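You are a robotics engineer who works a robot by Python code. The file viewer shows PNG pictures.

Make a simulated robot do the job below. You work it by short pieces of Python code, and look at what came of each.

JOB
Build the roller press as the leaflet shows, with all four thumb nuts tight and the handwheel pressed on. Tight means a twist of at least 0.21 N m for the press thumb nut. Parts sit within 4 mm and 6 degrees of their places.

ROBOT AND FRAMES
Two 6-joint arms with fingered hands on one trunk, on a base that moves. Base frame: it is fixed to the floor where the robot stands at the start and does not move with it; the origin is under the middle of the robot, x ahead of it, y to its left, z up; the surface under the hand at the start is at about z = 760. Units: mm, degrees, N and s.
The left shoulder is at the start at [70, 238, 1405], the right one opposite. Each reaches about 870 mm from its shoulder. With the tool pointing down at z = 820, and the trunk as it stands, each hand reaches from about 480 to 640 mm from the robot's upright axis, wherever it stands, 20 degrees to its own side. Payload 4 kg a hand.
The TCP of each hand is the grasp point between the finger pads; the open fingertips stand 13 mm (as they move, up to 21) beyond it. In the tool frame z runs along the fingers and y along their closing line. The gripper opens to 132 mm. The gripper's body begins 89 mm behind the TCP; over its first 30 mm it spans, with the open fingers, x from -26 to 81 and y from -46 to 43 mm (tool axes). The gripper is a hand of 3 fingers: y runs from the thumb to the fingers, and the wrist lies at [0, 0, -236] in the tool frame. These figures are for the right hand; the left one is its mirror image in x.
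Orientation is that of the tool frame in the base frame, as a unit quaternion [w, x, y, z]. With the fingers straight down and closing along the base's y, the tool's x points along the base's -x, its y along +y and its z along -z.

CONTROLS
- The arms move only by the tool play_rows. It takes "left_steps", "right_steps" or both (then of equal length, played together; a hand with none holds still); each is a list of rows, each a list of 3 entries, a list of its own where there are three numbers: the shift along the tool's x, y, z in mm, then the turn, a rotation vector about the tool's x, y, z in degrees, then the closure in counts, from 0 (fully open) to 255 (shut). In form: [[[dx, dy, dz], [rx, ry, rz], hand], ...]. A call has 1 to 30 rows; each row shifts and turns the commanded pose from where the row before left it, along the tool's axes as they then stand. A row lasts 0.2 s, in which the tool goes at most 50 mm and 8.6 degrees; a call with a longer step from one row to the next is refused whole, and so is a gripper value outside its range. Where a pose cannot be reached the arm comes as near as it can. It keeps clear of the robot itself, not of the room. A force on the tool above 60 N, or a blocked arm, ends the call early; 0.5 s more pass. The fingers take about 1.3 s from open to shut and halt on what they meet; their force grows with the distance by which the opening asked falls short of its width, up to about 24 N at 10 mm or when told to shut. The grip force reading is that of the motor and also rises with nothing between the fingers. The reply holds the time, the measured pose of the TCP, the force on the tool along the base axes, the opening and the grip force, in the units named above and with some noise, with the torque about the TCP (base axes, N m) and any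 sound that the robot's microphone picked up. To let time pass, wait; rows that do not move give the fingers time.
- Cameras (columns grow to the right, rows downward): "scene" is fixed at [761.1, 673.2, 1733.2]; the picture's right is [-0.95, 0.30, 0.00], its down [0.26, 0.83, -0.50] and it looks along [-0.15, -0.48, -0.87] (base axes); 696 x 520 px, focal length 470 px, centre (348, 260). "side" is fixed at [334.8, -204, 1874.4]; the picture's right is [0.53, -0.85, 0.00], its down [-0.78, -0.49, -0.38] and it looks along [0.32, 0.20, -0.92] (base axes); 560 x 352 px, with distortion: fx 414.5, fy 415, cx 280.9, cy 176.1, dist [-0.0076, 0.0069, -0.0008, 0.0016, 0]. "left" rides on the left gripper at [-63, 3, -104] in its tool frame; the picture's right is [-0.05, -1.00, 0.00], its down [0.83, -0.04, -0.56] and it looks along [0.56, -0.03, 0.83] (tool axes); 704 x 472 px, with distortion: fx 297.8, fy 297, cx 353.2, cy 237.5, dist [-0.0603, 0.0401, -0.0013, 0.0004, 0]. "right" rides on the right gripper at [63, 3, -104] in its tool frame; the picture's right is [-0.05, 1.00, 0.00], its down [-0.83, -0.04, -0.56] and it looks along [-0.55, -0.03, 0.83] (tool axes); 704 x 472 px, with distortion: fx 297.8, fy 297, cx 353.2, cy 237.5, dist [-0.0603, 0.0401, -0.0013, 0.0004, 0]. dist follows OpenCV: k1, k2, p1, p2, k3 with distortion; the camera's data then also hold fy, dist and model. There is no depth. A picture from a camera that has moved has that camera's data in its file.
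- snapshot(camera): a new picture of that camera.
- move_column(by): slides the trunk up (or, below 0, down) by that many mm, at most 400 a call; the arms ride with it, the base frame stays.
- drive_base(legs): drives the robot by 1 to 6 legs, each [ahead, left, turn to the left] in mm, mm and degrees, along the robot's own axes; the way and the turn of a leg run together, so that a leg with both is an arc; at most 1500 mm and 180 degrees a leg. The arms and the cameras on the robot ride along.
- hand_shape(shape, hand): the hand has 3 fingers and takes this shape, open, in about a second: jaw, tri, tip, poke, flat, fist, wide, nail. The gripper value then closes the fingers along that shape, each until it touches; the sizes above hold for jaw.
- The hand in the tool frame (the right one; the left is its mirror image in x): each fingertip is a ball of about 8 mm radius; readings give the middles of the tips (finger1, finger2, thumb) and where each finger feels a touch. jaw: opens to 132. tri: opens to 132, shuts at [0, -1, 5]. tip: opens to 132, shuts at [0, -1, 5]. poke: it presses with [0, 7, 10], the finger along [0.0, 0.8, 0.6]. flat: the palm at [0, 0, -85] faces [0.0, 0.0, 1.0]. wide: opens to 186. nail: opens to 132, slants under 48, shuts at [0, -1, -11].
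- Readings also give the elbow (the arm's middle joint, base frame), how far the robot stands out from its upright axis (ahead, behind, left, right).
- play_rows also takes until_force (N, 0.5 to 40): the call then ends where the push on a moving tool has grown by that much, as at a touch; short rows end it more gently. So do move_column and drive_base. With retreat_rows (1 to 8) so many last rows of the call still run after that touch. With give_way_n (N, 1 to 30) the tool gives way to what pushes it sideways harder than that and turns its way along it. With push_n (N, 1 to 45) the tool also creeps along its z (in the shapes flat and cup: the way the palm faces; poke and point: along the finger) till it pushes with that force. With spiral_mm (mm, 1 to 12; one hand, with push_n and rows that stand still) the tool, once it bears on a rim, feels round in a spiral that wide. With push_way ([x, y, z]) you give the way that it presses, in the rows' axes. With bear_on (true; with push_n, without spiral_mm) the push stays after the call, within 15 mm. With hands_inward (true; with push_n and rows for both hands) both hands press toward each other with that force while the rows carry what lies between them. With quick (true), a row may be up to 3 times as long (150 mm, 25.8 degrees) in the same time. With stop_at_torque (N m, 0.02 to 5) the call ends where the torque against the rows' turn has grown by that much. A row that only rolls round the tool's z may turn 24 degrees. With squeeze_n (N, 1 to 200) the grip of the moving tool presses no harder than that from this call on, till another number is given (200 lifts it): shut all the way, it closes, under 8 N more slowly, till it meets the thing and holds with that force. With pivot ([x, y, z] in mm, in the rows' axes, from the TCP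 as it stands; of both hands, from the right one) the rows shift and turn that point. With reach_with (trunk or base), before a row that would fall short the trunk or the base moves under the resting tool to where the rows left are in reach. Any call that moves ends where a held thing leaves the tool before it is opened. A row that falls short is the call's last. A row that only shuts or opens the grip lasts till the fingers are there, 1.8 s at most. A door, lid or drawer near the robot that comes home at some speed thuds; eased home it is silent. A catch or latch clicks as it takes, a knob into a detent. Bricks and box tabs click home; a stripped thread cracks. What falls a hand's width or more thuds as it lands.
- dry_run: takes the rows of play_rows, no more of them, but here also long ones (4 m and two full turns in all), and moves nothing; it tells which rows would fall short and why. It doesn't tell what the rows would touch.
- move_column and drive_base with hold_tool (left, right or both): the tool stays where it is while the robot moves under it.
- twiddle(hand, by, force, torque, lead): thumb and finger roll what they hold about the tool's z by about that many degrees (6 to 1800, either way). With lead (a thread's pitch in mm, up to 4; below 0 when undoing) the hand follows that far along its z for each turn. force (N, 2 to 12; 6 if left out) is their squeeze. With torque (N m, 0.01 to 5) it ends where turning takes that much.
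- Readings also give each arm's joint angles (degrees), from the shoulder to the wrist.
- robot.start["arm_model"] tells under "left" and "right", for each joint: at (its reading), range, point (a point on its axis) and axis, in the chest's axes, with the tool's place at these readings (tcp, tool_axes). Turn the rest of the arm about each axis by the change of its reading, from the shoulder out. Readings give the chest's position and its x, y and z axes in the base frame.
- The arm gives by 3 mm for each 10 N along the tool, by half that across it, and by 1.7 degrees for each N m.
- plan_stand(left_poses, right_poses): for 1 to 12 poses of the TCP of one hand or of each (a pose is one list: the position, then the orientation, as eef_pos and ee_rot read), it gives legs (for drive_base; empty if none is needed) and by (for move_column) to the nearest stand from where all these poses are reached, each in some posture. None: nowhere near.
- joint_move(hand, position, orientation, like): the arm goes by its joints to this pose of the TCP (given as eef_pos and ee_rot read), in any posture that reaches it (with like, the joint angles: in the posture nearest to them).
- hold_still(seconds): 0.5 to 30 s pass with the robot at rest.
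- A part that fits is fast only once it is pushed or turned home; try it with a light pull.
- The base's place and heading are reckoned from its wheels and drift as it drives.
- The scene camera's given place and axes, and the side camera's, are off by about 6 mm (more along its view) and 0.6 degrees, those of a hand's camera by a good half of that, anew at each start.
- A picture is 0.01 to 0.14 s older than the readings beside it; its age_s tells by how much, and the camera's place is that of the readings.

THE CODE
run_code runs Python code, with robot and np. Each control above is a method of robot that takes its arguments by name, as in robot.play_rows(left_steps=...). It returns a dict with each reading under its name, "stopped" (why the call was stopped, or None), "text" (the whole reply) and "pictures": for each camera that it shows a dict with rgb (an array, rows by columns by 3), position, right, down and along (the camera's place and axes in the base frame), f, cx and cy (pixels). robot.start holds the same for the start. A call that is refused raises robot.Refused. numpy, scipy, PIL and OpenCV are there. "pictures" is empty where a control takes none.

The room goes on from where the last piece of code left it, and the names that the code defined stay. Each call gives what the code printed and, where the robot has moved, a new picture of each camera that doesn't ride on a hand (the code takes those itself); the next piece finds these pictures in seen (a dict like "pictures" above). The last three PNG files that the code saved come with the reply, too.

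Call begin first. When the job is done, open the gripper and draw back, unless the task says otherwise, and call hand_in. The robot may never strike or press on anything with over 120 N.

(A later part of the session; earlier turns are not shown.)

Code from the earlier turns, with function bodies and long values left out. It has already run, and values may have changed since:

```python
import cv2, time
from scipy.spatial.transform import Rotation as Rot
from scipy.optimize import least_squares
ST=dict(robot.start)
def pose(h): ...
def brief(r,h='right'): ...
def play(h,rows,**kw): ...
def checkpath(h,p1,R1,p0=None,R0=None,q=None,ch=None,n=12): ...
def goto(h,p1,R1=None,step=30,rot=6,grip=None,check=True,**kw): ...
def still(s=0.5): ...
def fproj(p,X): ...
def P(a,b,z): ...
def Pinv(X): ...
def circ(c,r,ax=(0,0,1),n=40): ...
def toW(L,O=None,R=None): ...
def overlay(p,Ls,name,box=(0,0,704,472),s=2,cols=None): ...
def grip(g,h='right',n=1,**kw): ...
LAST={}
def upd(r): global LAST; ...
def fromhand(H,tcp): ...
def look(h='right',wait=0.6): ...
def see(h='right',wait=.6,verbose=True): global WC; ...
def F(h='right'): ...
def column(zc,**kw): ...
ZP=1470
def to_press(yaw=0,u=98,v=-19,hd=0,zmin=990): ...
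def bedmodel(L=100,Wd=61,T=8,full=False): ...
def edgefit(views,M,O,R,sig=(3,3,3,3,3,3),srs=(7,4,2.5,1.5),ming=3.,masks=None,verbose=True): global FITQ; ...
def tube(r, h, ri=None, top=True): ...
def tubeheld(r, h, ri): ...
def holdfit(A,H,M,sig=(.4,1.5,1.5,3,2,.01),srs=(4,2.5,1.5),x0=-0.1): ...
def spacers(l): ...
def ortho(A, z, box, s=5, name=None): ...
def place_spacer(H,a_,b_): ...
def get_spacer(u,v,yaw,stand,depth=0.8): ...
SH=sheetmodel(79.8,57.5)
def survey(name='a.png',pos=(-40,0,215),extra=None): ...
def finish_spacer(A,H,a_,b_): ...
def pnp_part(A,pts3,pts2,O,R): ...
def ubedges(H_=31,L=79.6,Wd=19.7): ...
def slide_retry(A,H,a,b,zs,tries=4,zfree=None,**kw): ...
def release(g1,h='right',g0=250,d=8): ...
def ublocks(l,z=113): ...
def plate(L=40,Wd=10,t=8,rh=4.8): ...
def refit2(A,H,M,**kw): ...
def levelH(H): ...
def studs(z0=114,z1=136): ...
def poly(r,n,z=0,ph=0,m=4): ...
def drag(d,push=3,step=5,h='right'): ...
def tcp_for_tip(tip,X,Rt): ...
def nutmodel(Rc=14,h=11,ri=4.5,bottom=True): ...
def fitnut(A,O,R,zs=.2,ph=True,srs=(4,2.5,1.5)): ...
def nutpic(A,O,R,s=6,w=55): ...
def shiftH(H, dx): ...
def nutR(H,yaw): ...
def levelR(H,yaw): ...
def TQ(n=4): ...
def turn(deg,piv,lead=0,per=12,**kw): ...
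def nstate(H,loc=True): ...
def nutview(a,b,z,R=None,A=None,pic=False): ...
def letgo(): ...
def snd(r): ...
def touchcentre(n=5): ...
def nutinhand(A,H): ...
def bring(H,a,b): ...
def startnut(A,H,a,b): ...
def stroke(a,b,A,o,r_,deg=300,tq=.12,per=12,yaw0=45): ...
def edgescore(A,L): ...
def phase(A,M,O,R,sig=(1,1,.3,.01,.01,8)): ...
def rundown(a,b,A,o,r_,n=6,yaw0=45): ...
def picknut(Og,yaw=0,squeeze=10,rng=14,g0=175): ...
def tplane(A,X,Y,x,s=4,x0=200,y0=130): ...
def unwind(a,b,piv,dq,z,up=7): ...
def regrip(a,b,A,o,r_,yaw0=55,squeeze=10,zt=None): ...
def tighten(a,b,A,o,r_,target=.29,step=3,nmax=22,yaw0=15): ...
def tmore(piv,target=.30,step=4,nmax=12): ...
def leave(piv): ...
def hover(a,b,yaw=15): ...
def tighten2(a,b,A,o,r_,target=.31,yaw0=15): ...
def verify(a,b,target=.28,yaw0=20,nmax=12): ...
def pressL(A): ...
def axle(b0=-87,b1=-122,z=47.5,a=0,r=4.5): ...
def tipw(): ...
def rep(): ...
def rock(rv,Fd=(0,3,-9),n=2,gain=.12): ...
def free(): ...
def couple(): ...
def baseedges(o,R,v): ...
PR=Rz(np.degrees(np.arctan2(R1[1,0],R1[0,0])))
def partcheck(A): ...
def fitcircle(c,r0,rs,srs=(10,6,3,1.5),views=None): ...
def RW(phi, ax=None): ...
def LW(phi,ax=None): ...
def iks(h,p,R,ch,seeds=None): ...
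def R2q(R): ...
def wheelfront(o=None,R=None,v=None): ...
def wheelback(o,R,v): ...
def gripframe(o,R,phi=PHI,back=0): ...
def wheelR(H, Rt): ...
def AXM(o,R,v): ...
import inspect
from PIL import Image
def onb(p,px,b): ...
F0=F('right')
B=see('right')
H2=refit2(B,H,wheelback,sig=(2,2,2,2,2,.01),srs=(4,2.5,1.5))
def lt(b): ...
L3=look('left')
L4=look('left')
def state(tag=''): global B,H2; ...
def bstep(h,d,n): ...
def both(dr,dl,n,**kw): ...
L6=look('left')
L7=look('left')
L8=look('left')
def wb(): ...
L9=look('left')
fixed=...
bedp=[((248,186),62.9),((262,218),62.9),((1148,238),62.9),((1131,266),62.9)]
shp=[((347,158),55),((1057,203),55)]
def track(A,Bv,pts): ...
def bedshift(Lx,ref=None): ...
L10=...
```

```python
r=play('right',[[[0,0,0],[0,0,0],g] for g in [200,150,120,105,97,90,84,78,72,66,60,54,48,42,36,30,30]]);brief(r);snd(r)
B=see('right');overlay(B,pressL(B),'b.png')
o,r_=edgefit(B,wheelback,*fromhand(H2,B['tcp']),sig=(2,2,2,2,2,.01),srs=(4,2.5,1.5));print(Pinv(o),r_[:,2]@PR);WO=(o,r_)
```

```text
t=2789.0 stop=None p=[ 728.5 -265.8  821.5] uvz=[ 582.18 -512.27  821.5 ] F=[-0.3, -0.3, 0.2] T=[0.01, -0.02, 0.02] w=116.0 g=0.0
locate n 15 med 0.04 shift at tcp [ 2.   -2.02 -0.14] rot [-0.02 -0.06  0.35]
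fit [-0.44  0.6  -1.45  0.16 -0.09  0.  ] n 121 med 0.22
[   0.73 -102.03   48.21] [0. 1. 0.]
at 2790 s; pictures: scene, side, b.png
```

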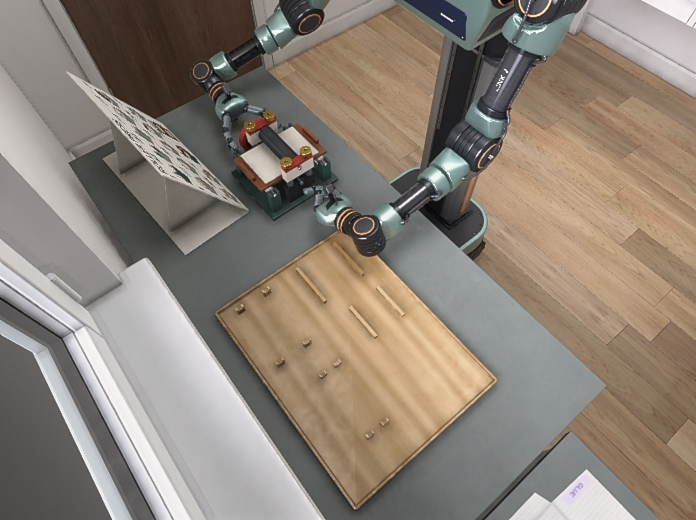

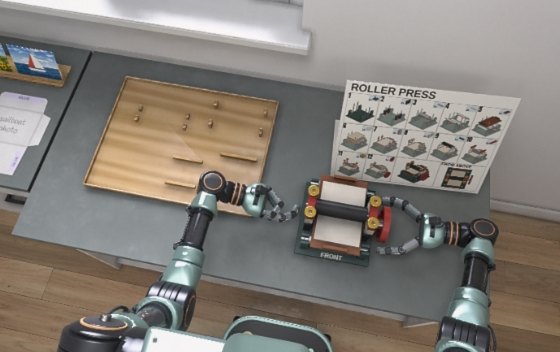

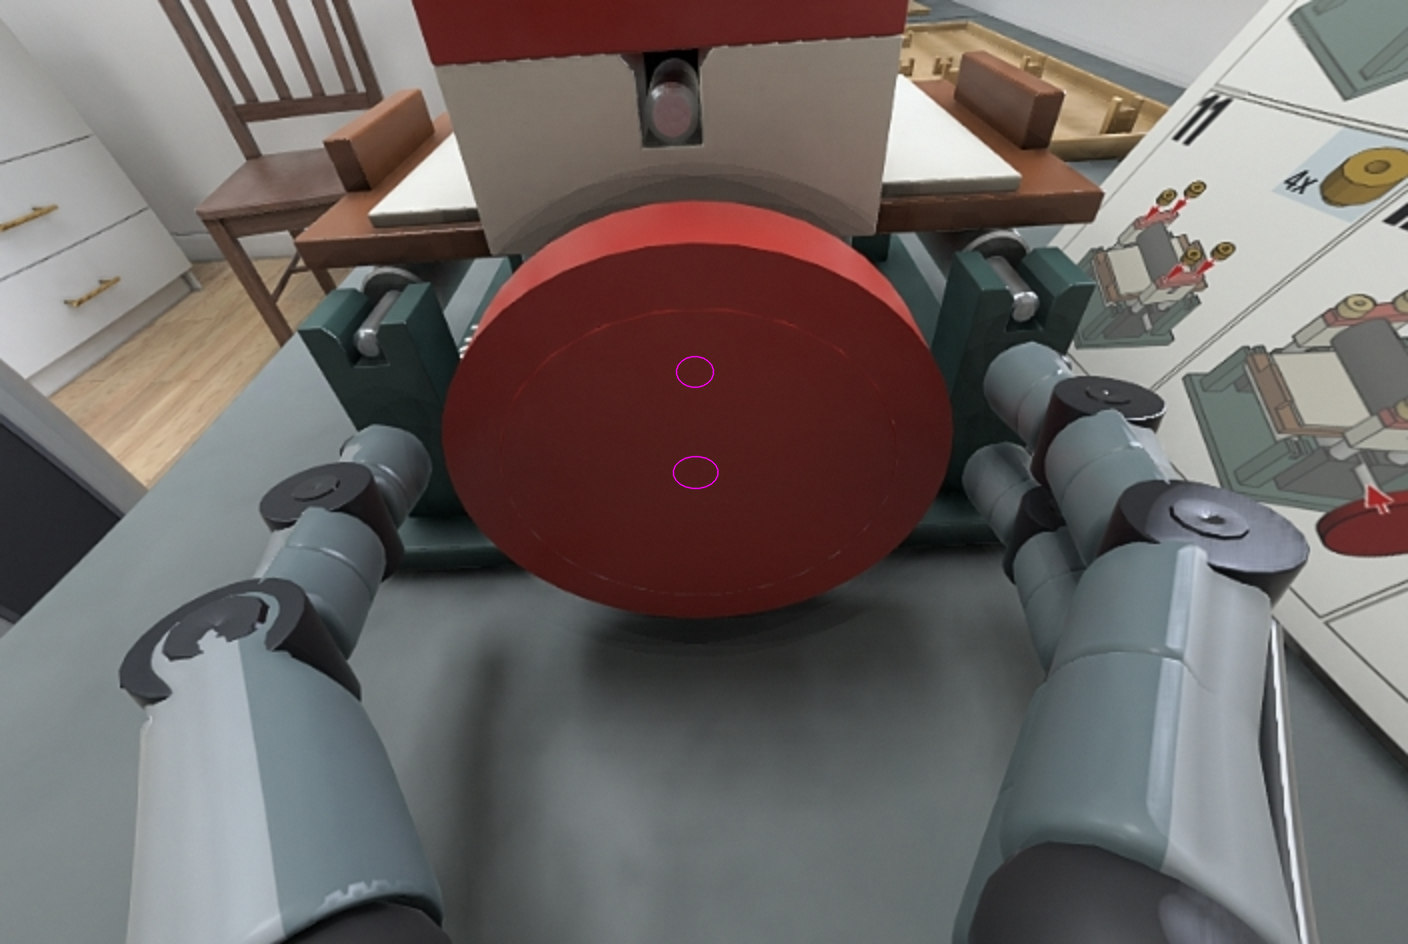

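```python
r=play('right',bstep('right',(0,-5,0),10),until_force=3);brief(r)
if not r['stopped']:
    r=play('right',bstep('right',(0,0,10),12),until_force=4);brief(r)
r=play('left',bstep('left',(0,8,2),9),until_force=4);brief(r,'left')
r=play('left',bstep('left',(0,4,10),12),until_force=4);brief(r,'left')
B=see('right');overlay(B,pressL(B),'b.png')
print(Pinv(pose('right')[0]),Pinv(pose('left')[0]))
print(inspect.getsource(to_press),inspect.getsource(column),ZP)
```

```text
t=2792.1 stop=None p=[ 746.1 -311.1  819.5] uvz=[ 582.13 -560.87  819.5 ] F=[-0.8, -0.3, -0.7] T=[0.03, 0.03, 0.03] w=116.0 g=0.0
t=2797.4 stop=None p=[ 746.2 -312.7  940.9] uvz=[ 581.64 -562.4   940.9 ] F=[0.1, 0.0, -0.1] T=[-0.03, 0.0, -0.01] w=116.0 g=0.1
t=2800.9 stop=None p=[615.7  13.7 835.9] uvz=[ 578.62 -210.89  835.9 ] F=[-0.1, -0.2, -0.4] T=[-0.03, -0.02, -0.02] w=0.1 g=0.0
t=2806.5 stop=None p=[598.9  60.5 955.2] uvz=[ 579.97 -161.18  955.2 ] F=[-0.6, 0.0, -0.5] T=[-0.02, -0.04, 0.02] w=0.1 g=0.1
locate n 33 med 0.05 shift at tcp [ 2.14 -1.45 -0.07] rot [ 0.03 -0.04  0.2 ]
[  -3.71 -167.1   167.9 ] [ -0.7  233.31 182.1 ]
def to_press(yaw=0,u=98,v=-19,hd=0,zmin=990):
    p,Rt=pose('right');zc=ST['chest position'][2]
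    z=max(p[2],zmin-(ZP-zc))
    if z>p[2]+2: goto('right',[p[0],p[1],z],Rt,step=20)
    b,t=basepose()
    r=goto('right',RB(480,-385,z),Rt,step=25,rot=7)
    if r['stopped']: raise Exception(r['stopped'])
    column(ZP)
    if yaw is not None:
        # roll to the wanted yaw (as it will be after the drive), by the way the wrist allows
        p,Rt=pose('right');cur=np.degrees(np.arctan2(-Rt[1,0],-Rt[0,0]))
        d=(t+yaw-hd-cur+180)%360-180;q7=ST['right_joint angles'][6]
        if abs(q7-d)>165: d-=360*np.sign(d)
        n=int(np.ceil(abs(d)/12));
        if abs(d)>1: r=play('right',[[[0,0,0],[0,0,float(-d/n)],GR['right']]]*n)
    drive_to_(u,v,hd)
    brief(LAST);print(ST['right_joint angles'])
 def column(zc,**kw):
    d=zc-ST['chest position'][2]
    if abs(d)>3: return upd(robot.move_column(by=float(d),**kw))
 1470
at 2807 s; pictures: scene, side, b.png
```

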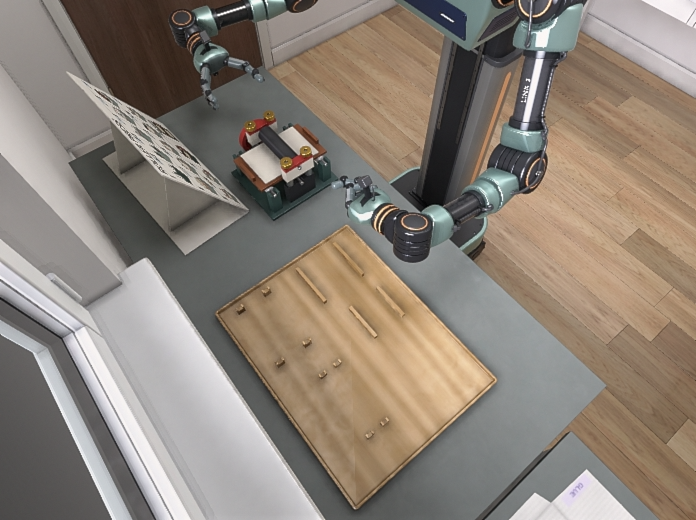

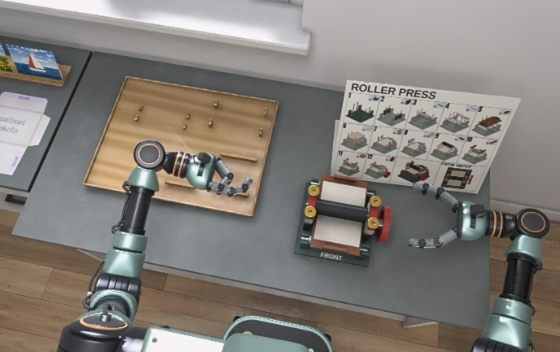

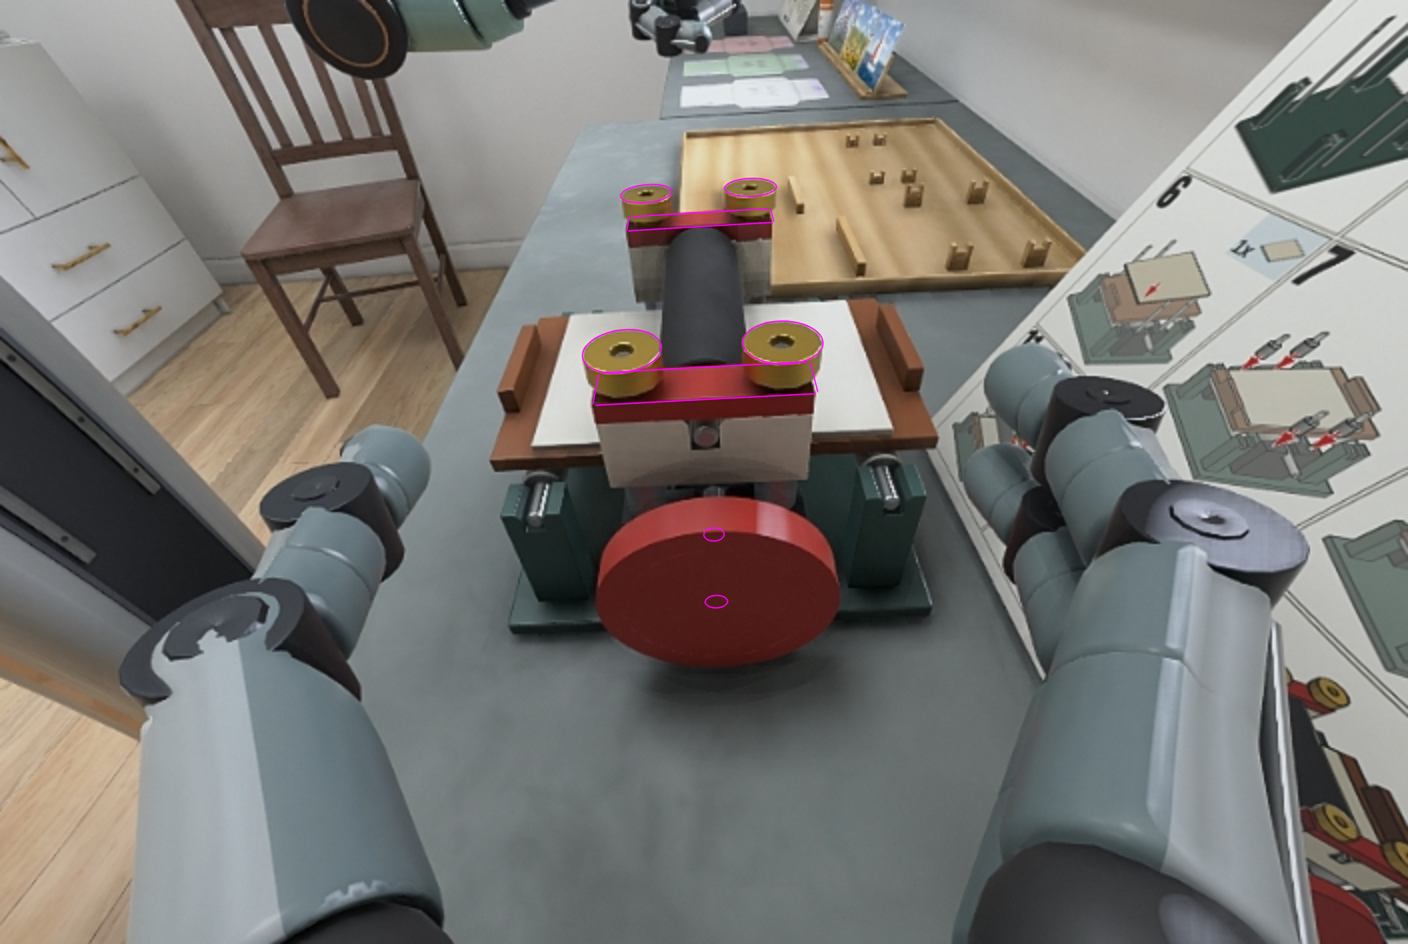

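```python
r=column(1400);brief(r)
print(Pinv(pose('right')[0]))
q,e,mg,j=checkpath('right',P(0,-10,240),RW(50));print(q,e,mg)
```

```text
t=2809.4 stop=None p=[ 746.2 -310.7 1080.7] uvz=[ 582.37 -560.53 1080.7 ] F=[0.1, 0.1, -0.4] T=[-0.02, 0.03, -0.01] w=116.0 g=0.0
[  -3.05 -165.75  307.6 ]
[  15.43    4.19    0.     97.36   46.57 -107.25   15.13] 0.0026657800026195777 7.750941437221172
at 2809 s; pictures: scene, side
```

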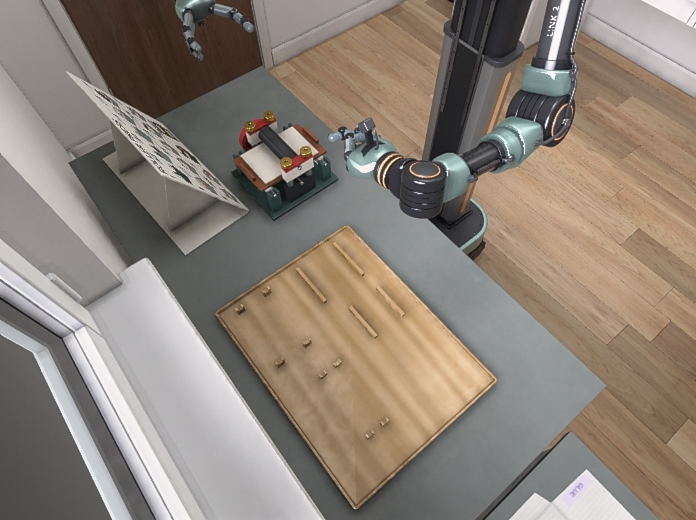

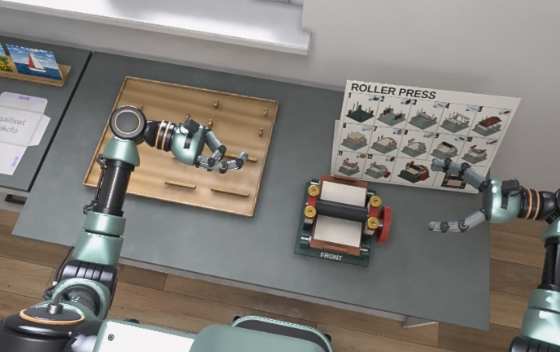

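```python
r=goto('right',P(-3,-60,290),RW(45),step=15,rot=4,until_force=6);brief(r)
r=goto('right',P(-3,-25,245),RW(50),step=10,rot=4,until_force=5);brief(r)
r=grip(0,n=2)
A=see('right')
partcheck(A)
o,r_=edgefit(A,lambda o,r,v:[circ(np.array([0,0,z]),48,n=60) for z in(-8,-24)] ,*WO,sig=(.3,.3,2,.5,.5,.01),srs=(3,1.5),ming=15);print('wheel',Pinv(o),r_[:,2]@PR)
overlay(A,toW(bedmodel(99.7,62.2,full=True),P(0,0,75.5),PR)+toW(SH,P(0,0,78.7),PR)+pressL(A),'a.png',(150,20,560,330),3.2)
Image.fromarray(A['rgb']).crop((150,20,560,330)).resize((1312,992),Image.BICUBIC).save('b.png')
```

```text
t=2814.7 stop=None p=[ 706.4 -212.2 1063.9] uvz=[ 581.06 -454.31 1063.9 ] F=[-0.9, -0.3, 0.0] T=[-0.02, 0.0, 0.0] w=116.0 g=0.1
t=2817.3 stop=None p=[ 694.2 -180.7 1017.2] uvz=[ 581.14 -420.53 1017.2 ] F=[-0.6, -0.1, 1.4] T=[-0.02, 0.03, -0.01] w=116.0 g=0.0
locate n 21 med 0.14 shift at tcp [ 2.45 -0.59 -0.42] rot [-0.02  0.03  0.2 ]
bed [ 1.28  1.04 75.01] 0.23 (167, 0.33766274679292047)
sheet [ 1.46 -1.02 78.78] -0.49 (183, 0.24475053280753586)
top roller [ -0.03   1.29 101.85] (212, 0.2362411045205703)
fit [ 0.11  0.01  0.4   0.22  0.02 -0.  ] n 48 med 0.26
wheel [   0.84 -101.63   48.21] [0.   1.   0.01]
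at 2819 s; pictures: scene, side, a.png, b.png
```

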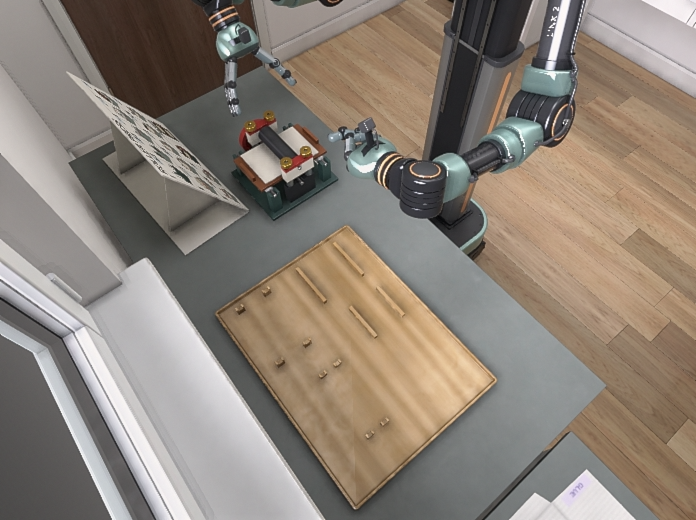

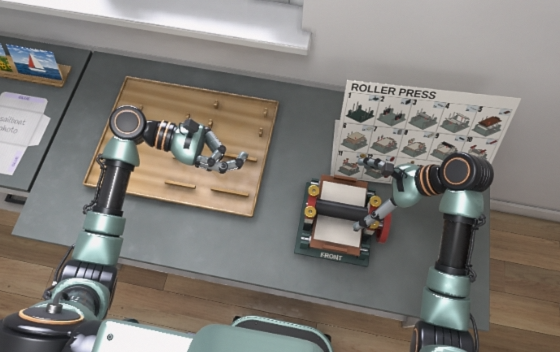

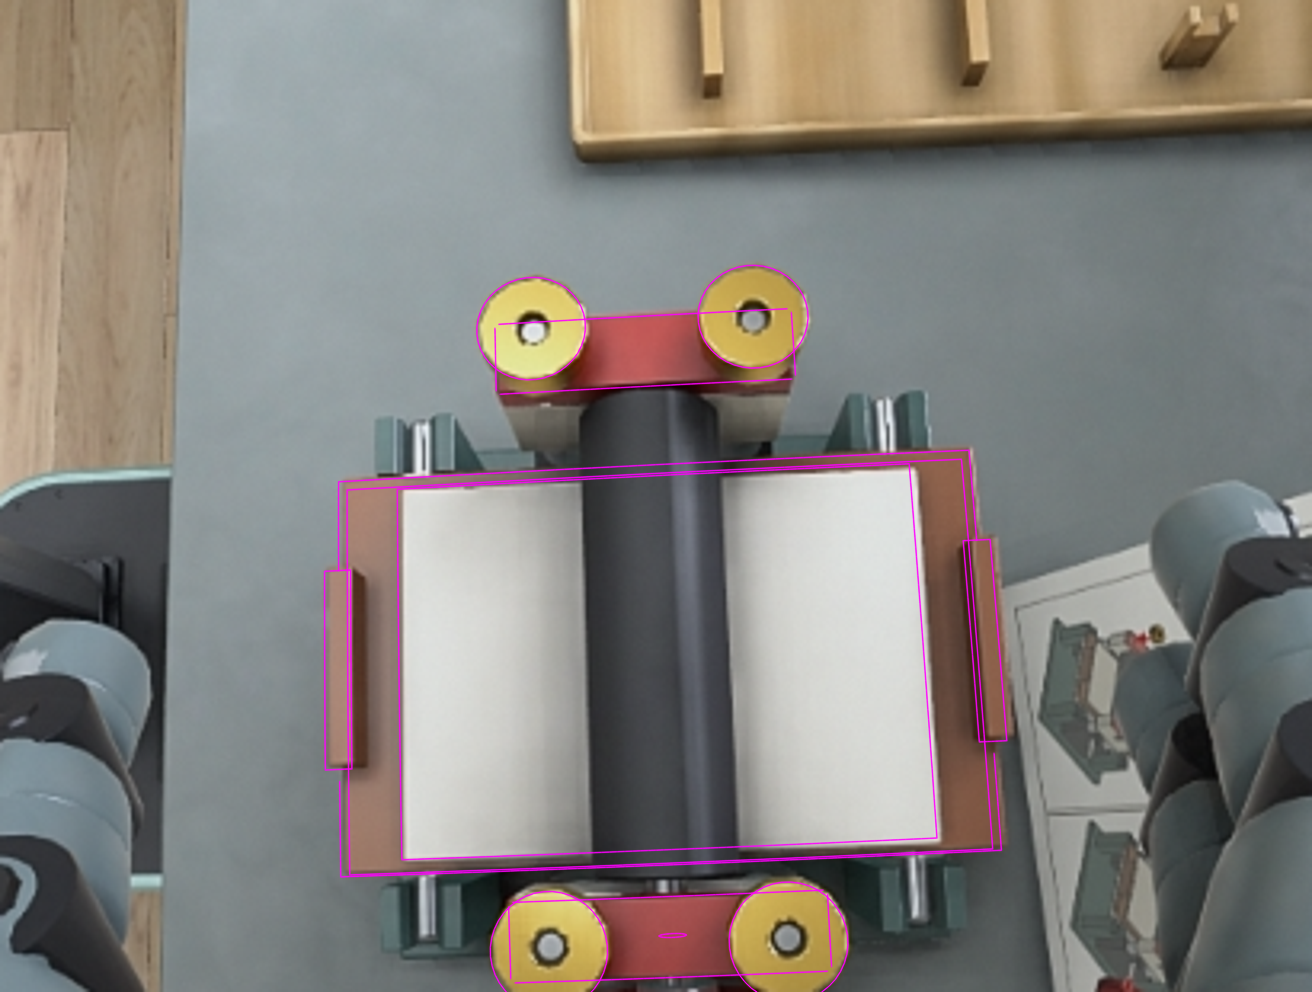

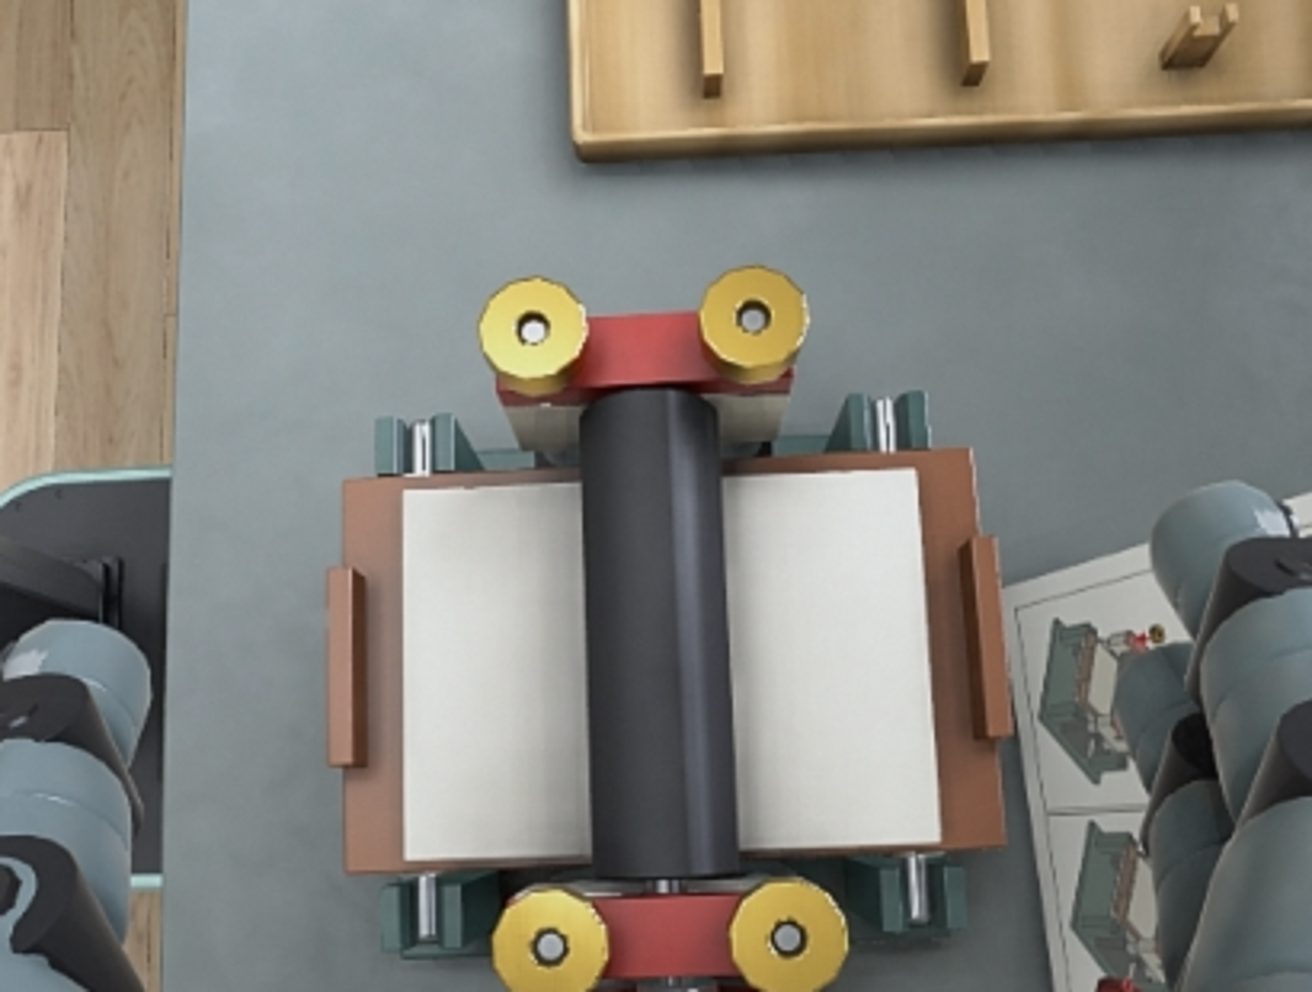

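```python
r=goto('right',P(-3,-105,245),RW(50),step=15,rot=4,until_force=5);brief(r)
A=see('right')
Image.fromarray(A['rgb']).crop((150,60,704,400)).resize((1385,850),Image.BICUBIC).save('b.png')
overlay(A,toW([circ(np.array([0,0,z]),rr,n=60) for z,rr in((-8,48),(-24,48),(0,13))],*WO)+pressL(A),'a.png',(250,130,470,330),4.5)
```

```text
t=2822.6 stop=None p=[ 724.  -256.  1019.7] uvz=[ 581.55 -501.51 1019.7 ] F=[-0.5, 0.0, 0.1] T=[-0.02, 0.0, 0.03] w=132.2 g=0.2
locate n 48 med 0.08 shift at tcp [ 1.64 -1.78 -0.4 ] rot [-0.04  0.01  0.26]
at 2823 s; pictures: scene, side, b.png, a.png
```

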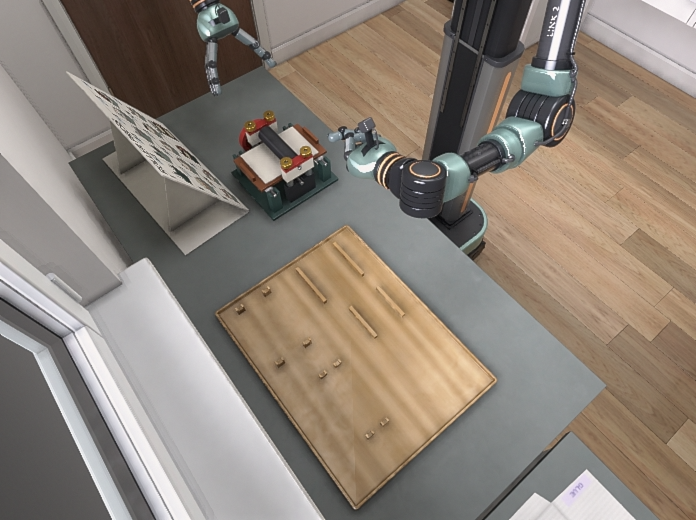

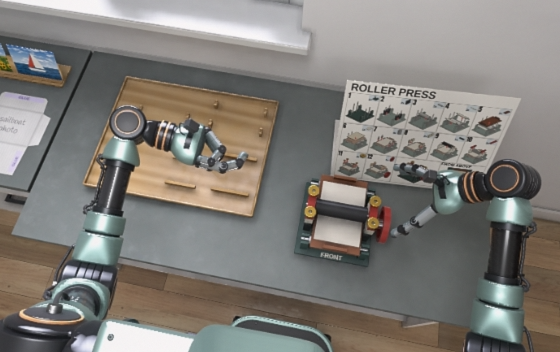

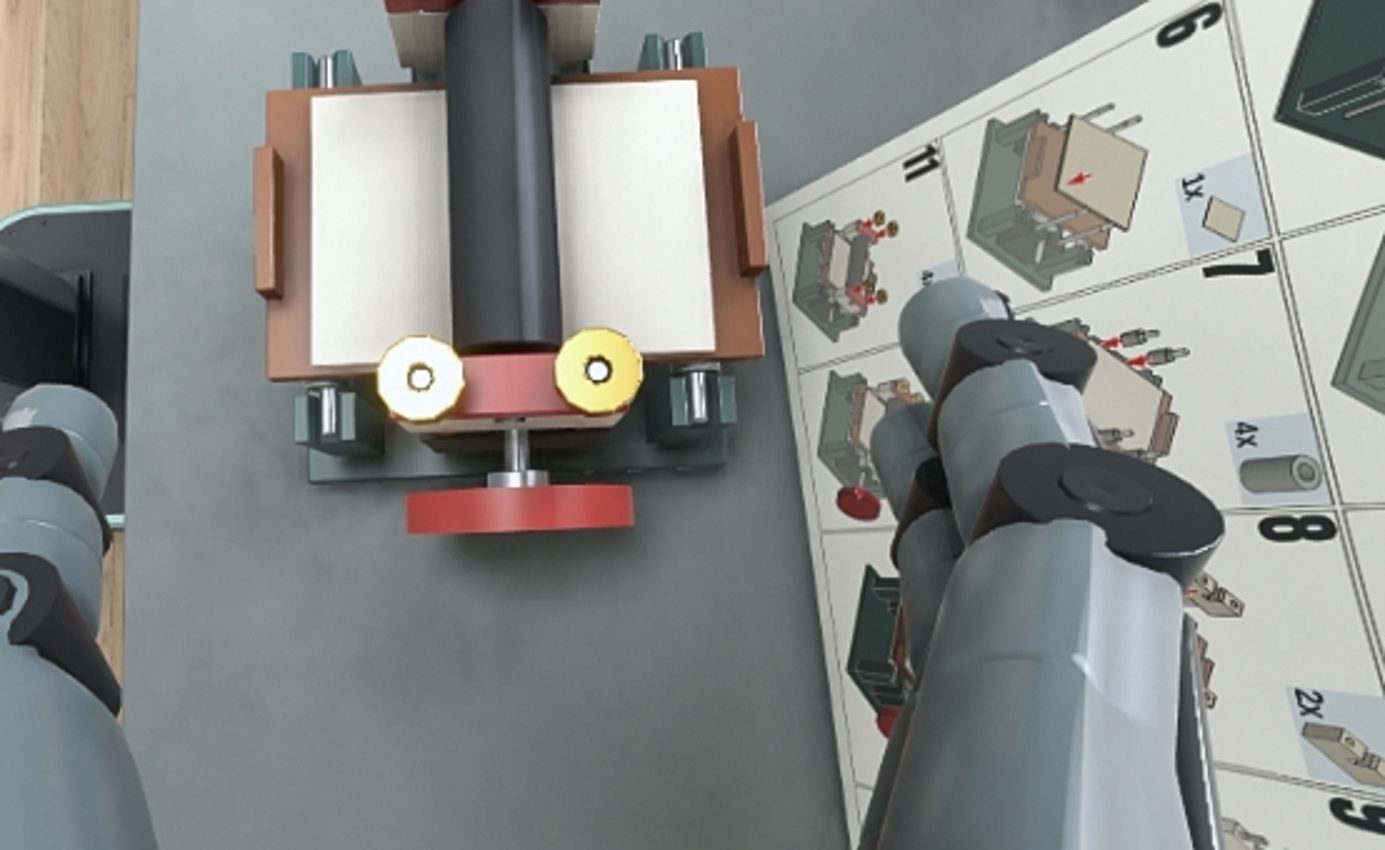

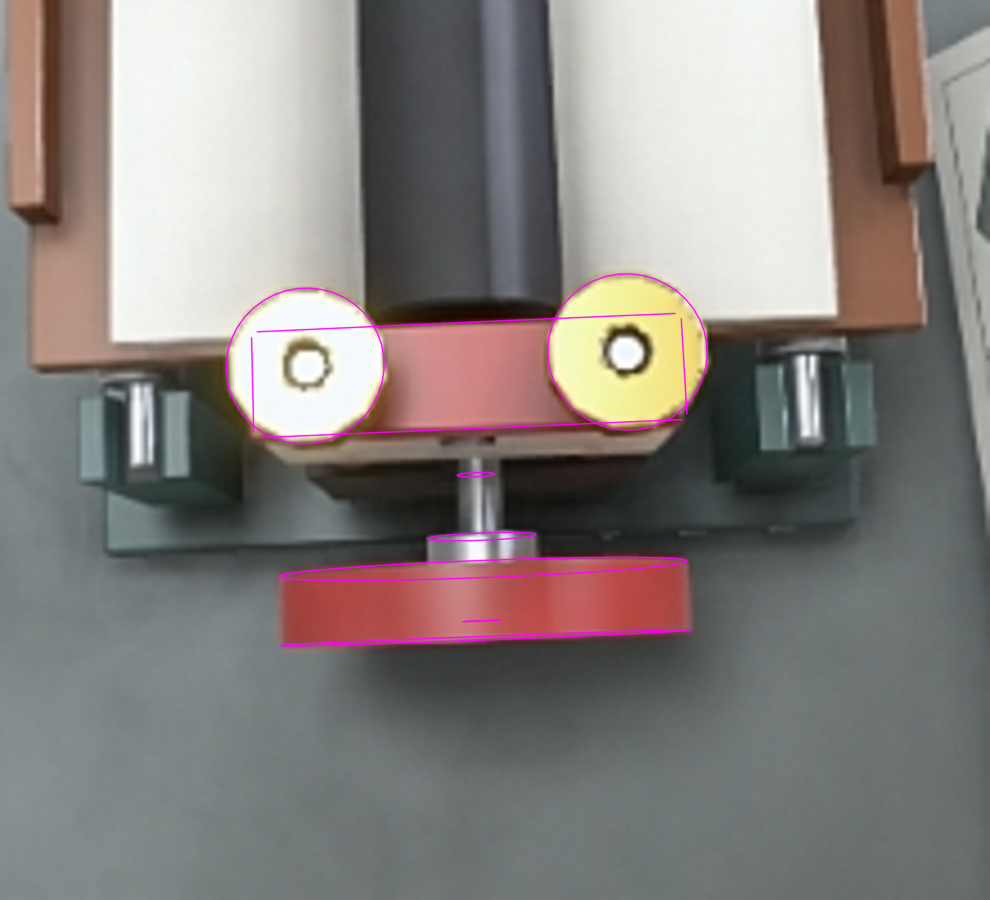

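```python
r=goto('right',P(-50,-190,330),RW(40),step=20,rot=4,until_force=8);brief(r)
r=goto('left',P(-40,300,330),pose('left')[1],step=20,until_force=8);brief(r,'left')
r=upd(robot.hand_shape(shape='jaw',hand='left'));r=grip(0,'left',n=2);r=grip(0,'right',n=2)
still(3);print(ST['left_width'],ST['right_width'],ST['stops so far']);snd(LAST)
A=see('right');overlay(A,toW([circ(np.array([0,0,z]),rr,n=60) for z,rr in((-8,48),(-24,48))],*WO)+pressL(A),'a.png')
Image.fromarray(robot.start['pictures']['scene']['rgb']).save('s0.png')
```

```text
t=2829.4 stop=None p=[ 711.3 -350.8 1102.5] uvz=[ 535.28 -585.22 1102.5 ] F=[0.5, -0.6, 0.6] T=[0.03, 0.0, -0.02] w=132.2 g=0.1
t=2832.9 stop=None p=[ 537.1  108.  1101.7] uvz=[ 539.64  -94.48 1101.7 ] F=[-0.4, -0.2, 0.2] T=[0.01, 0.0, -0.01] w=0.1 g=0.0
57.8 132.2 2, the hardest at 61 N
locate n 79 med 0.08 shift at tcp [ 3.04 -1.32 -0.54] rot [-0.05 -0.01  0.3 ]
at 2840 s; pictures: scene, side, a.png, s0.png
```

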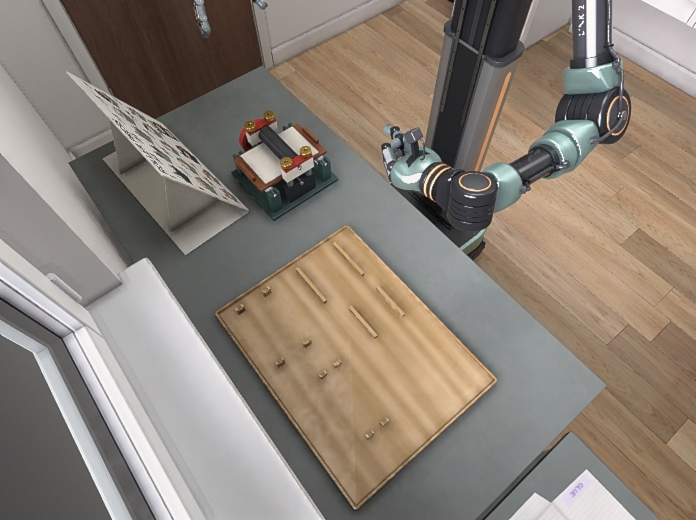

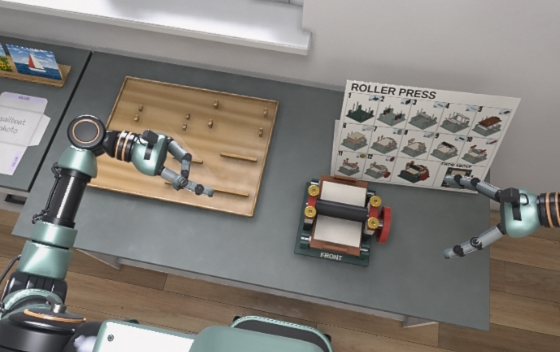

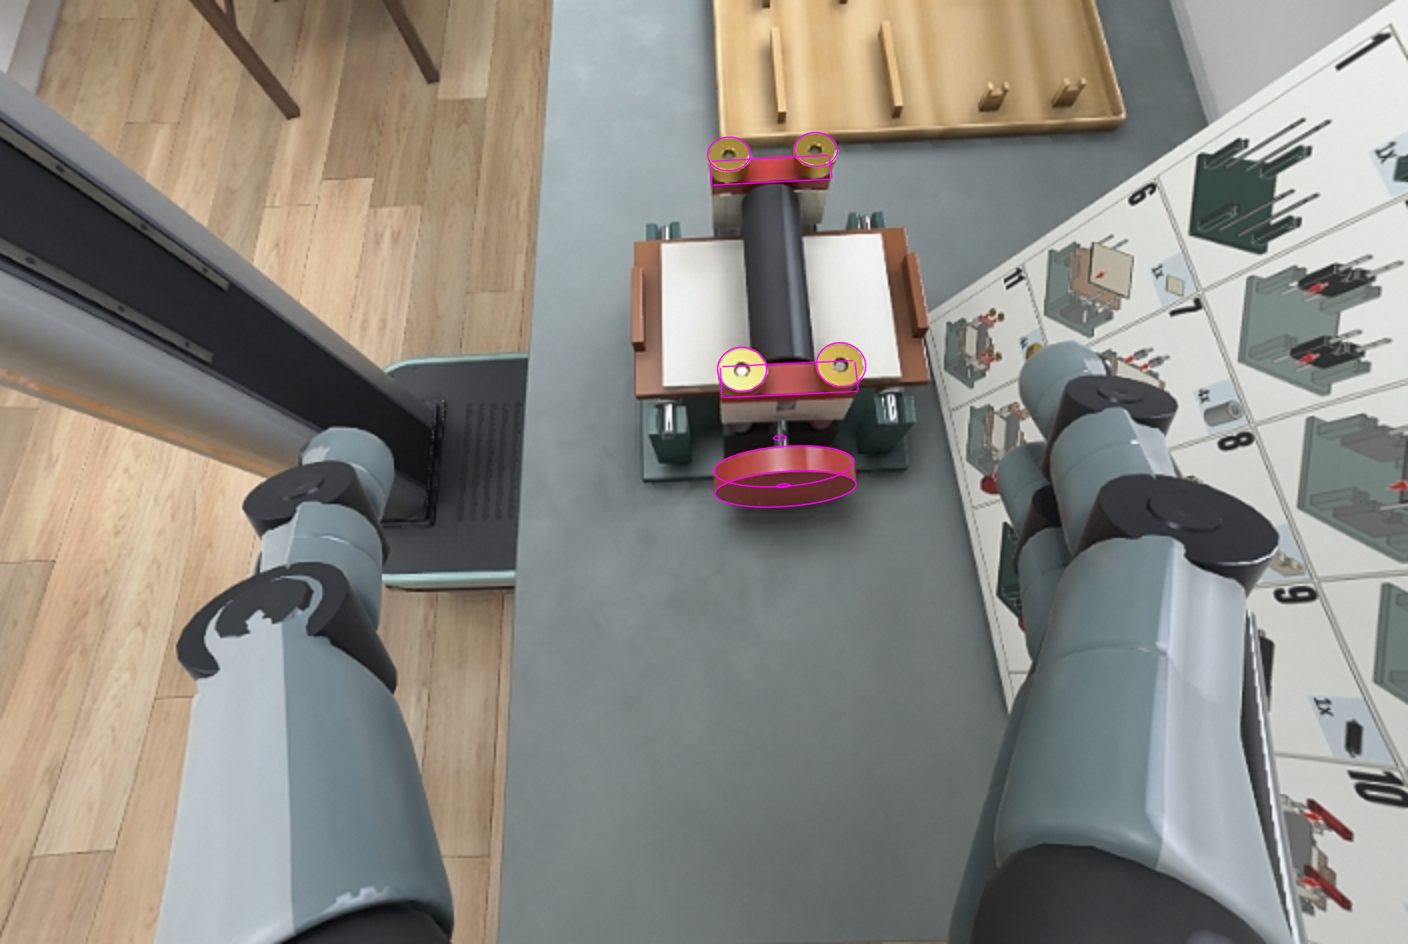

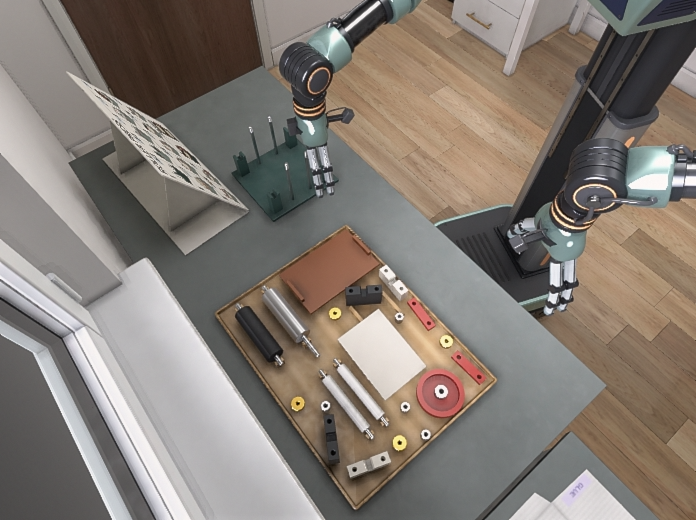

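```python
print(ST['left_shape'],ST['left_fingertips'],ST['left_width'],ST['left_grip_force'],ST.get('left_touch'),ST['left_wrist_force'])
L=look('left');overlay(L,[],'l.png');print(LAST['text'][:600])
```

```text
jaw [[-12.7, -48.9, -51.8], [12.2, -48.9, -50.1], [-0.2, -47.1, 12.1]] 57.8 0.0 [None, None, [-2.9, 2.4, 3.1]] [-0.9, 0.8, -0.4]
t: 2843.0
left_eef_pos: [537.4, 107.9, 1101.7]
left_ee_rot: [0.504, 0.444, 0.658, -0.341]
left_wrist_force: [-0.3, 0.0, 0.2]
left_mean force: [0.09, 0.24, -0.07]
left_ft_torque: [0.03, 0.01, 0.01]
left_width: 57.8
left_grip_force: 0.0
left_shape: jaw
left_fingertips: [[-12.7, -48.9, -51.8], [12.2, -48.9, -50.1], [-0.2, -47.1, 12.1]]
left_joint angles: [5.0, 35.4, 0.0, 94.0, 110.5, -89.6, 8.7]
left_elbow: [161.7, 200.1, 1142.5]
right_eef_pos: [711.2, -350.4, 1102.5]
right_ee_rot: [-0.35, 0.508, 0.75, 0.237]
right_wrist_force: [-0.4, 0.5, 0.7]
right_mean force: [-0.07, 0.0, 0.08]
right_ft_torque
at 2844 s; pictures: scene, side, l.png
```

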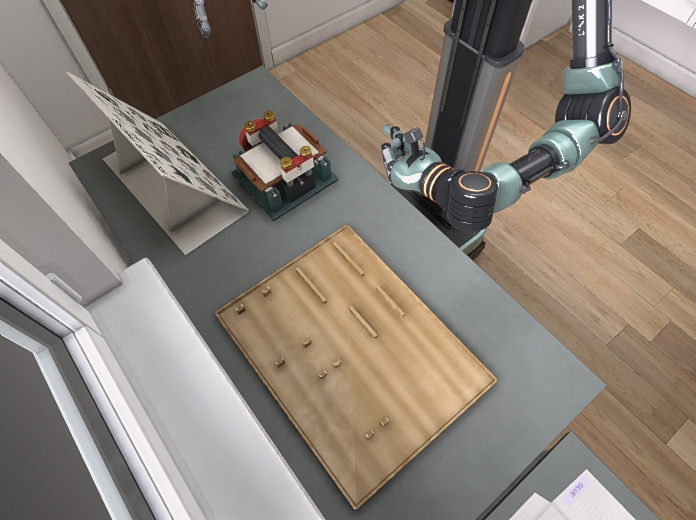

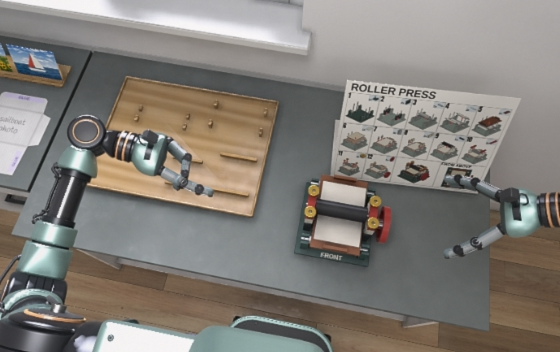

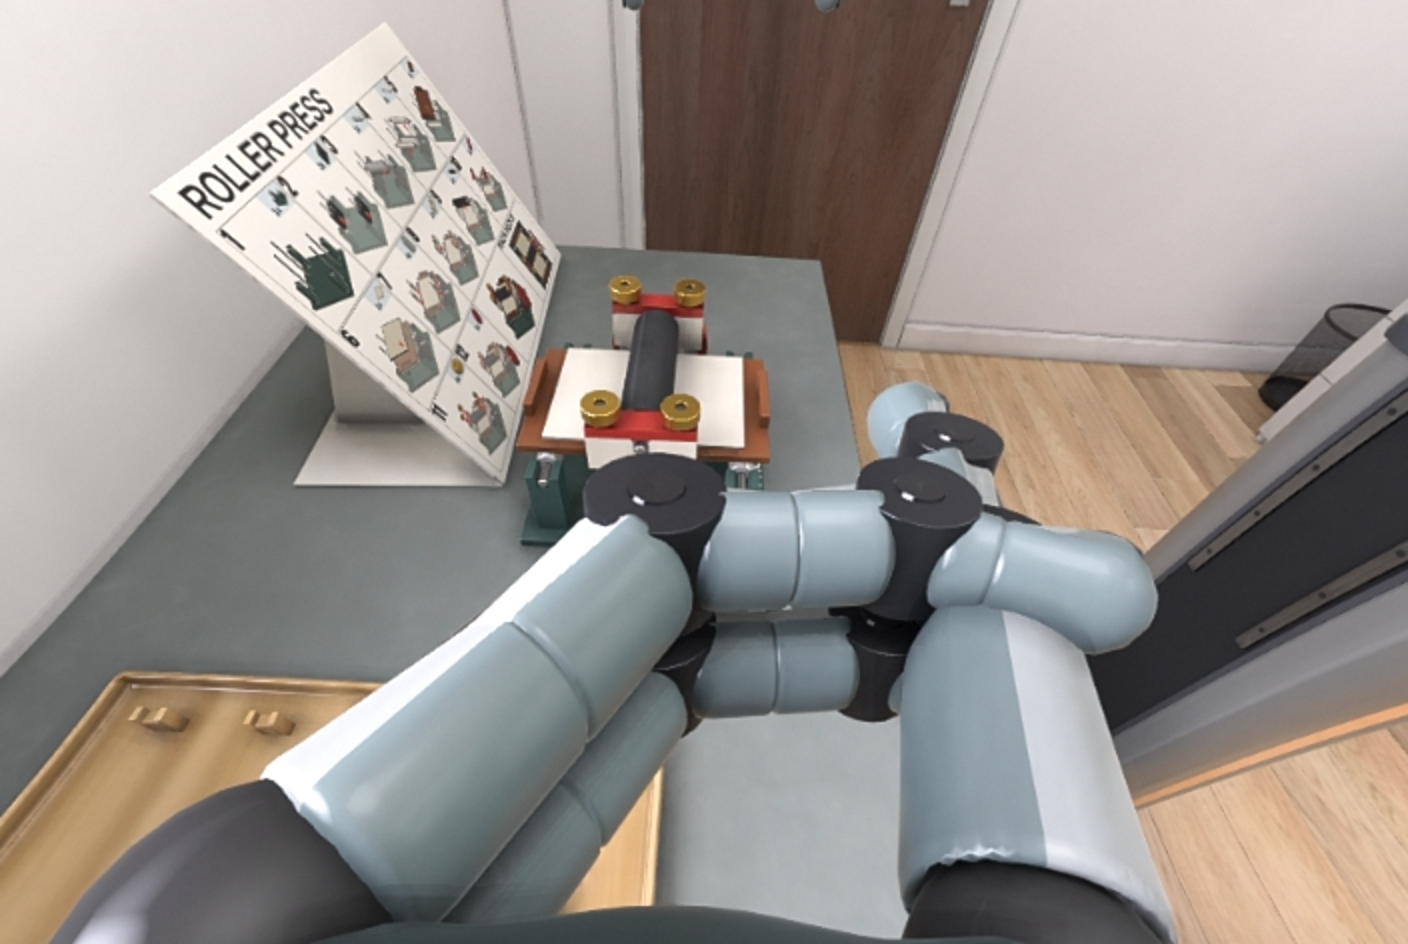

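```python
for sh in ['wide','flat','tri','poke','wide']:
    r=upd(robot.hand_shape(shape=sh,hand='left'));still(1);print(sh,ST['left_fingertips'],ST['left_width'])
    if min(ST['left_fingertips'][0][1],ST['left_fingertips'][1][1])>0: break
r=upd(robot.hand_shape(shape='jaw',hand='left'));still(1);print(ST['left_fingertips'],ST['left_width'])
L=look('left');overlay(L,[],'l.png',s=1)
```

```text
wide [[-12.8, -60.6, -55.4], [12.2, -58.8, -55.0], [-0.3, -63.9, 7.6]] 61.1
flat [[-12.1, 3.1, 12.5], [11.3, 3.1, 13.6], [-0.2, 16.6, 3.9]] 126.3
[[-12.0, 74.0, 5.3], [12.4, 73.2, 6.1], [0.6, -75.6, 4.0]] 131.0
at 2853 s; pictures: scene, side, l.png
```

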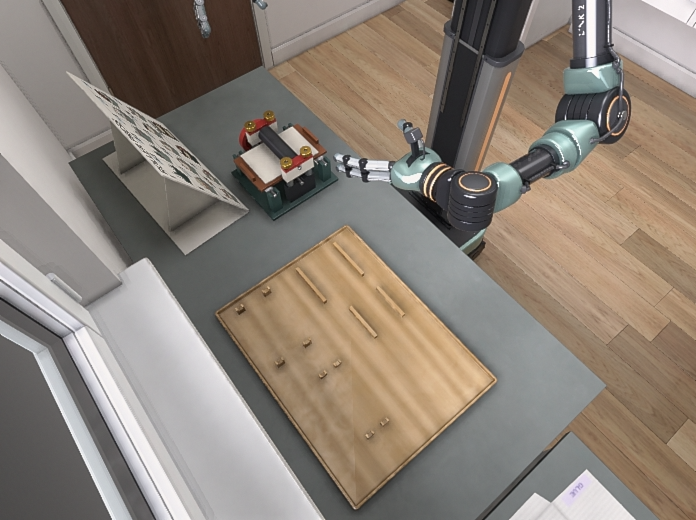

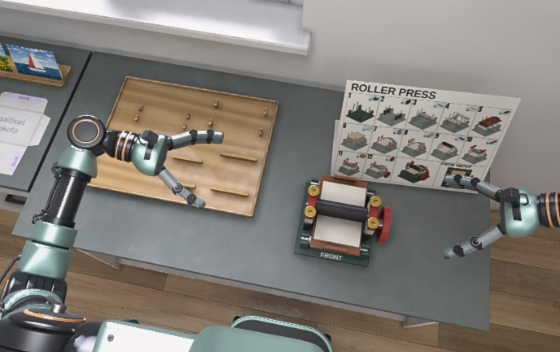

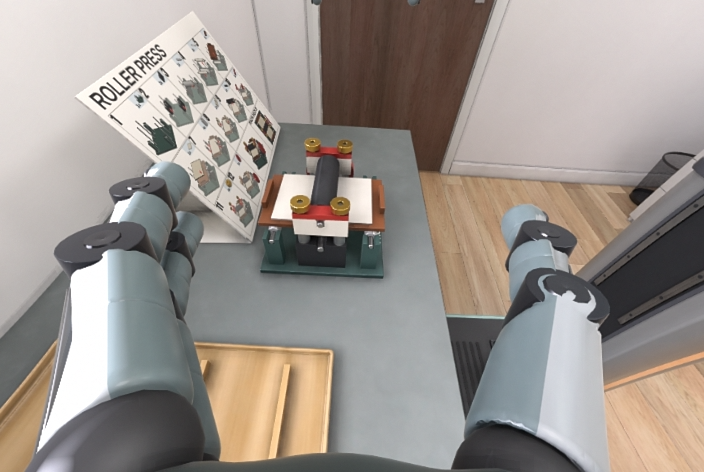

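Request:
hand_in()

```text
Handed in.
```

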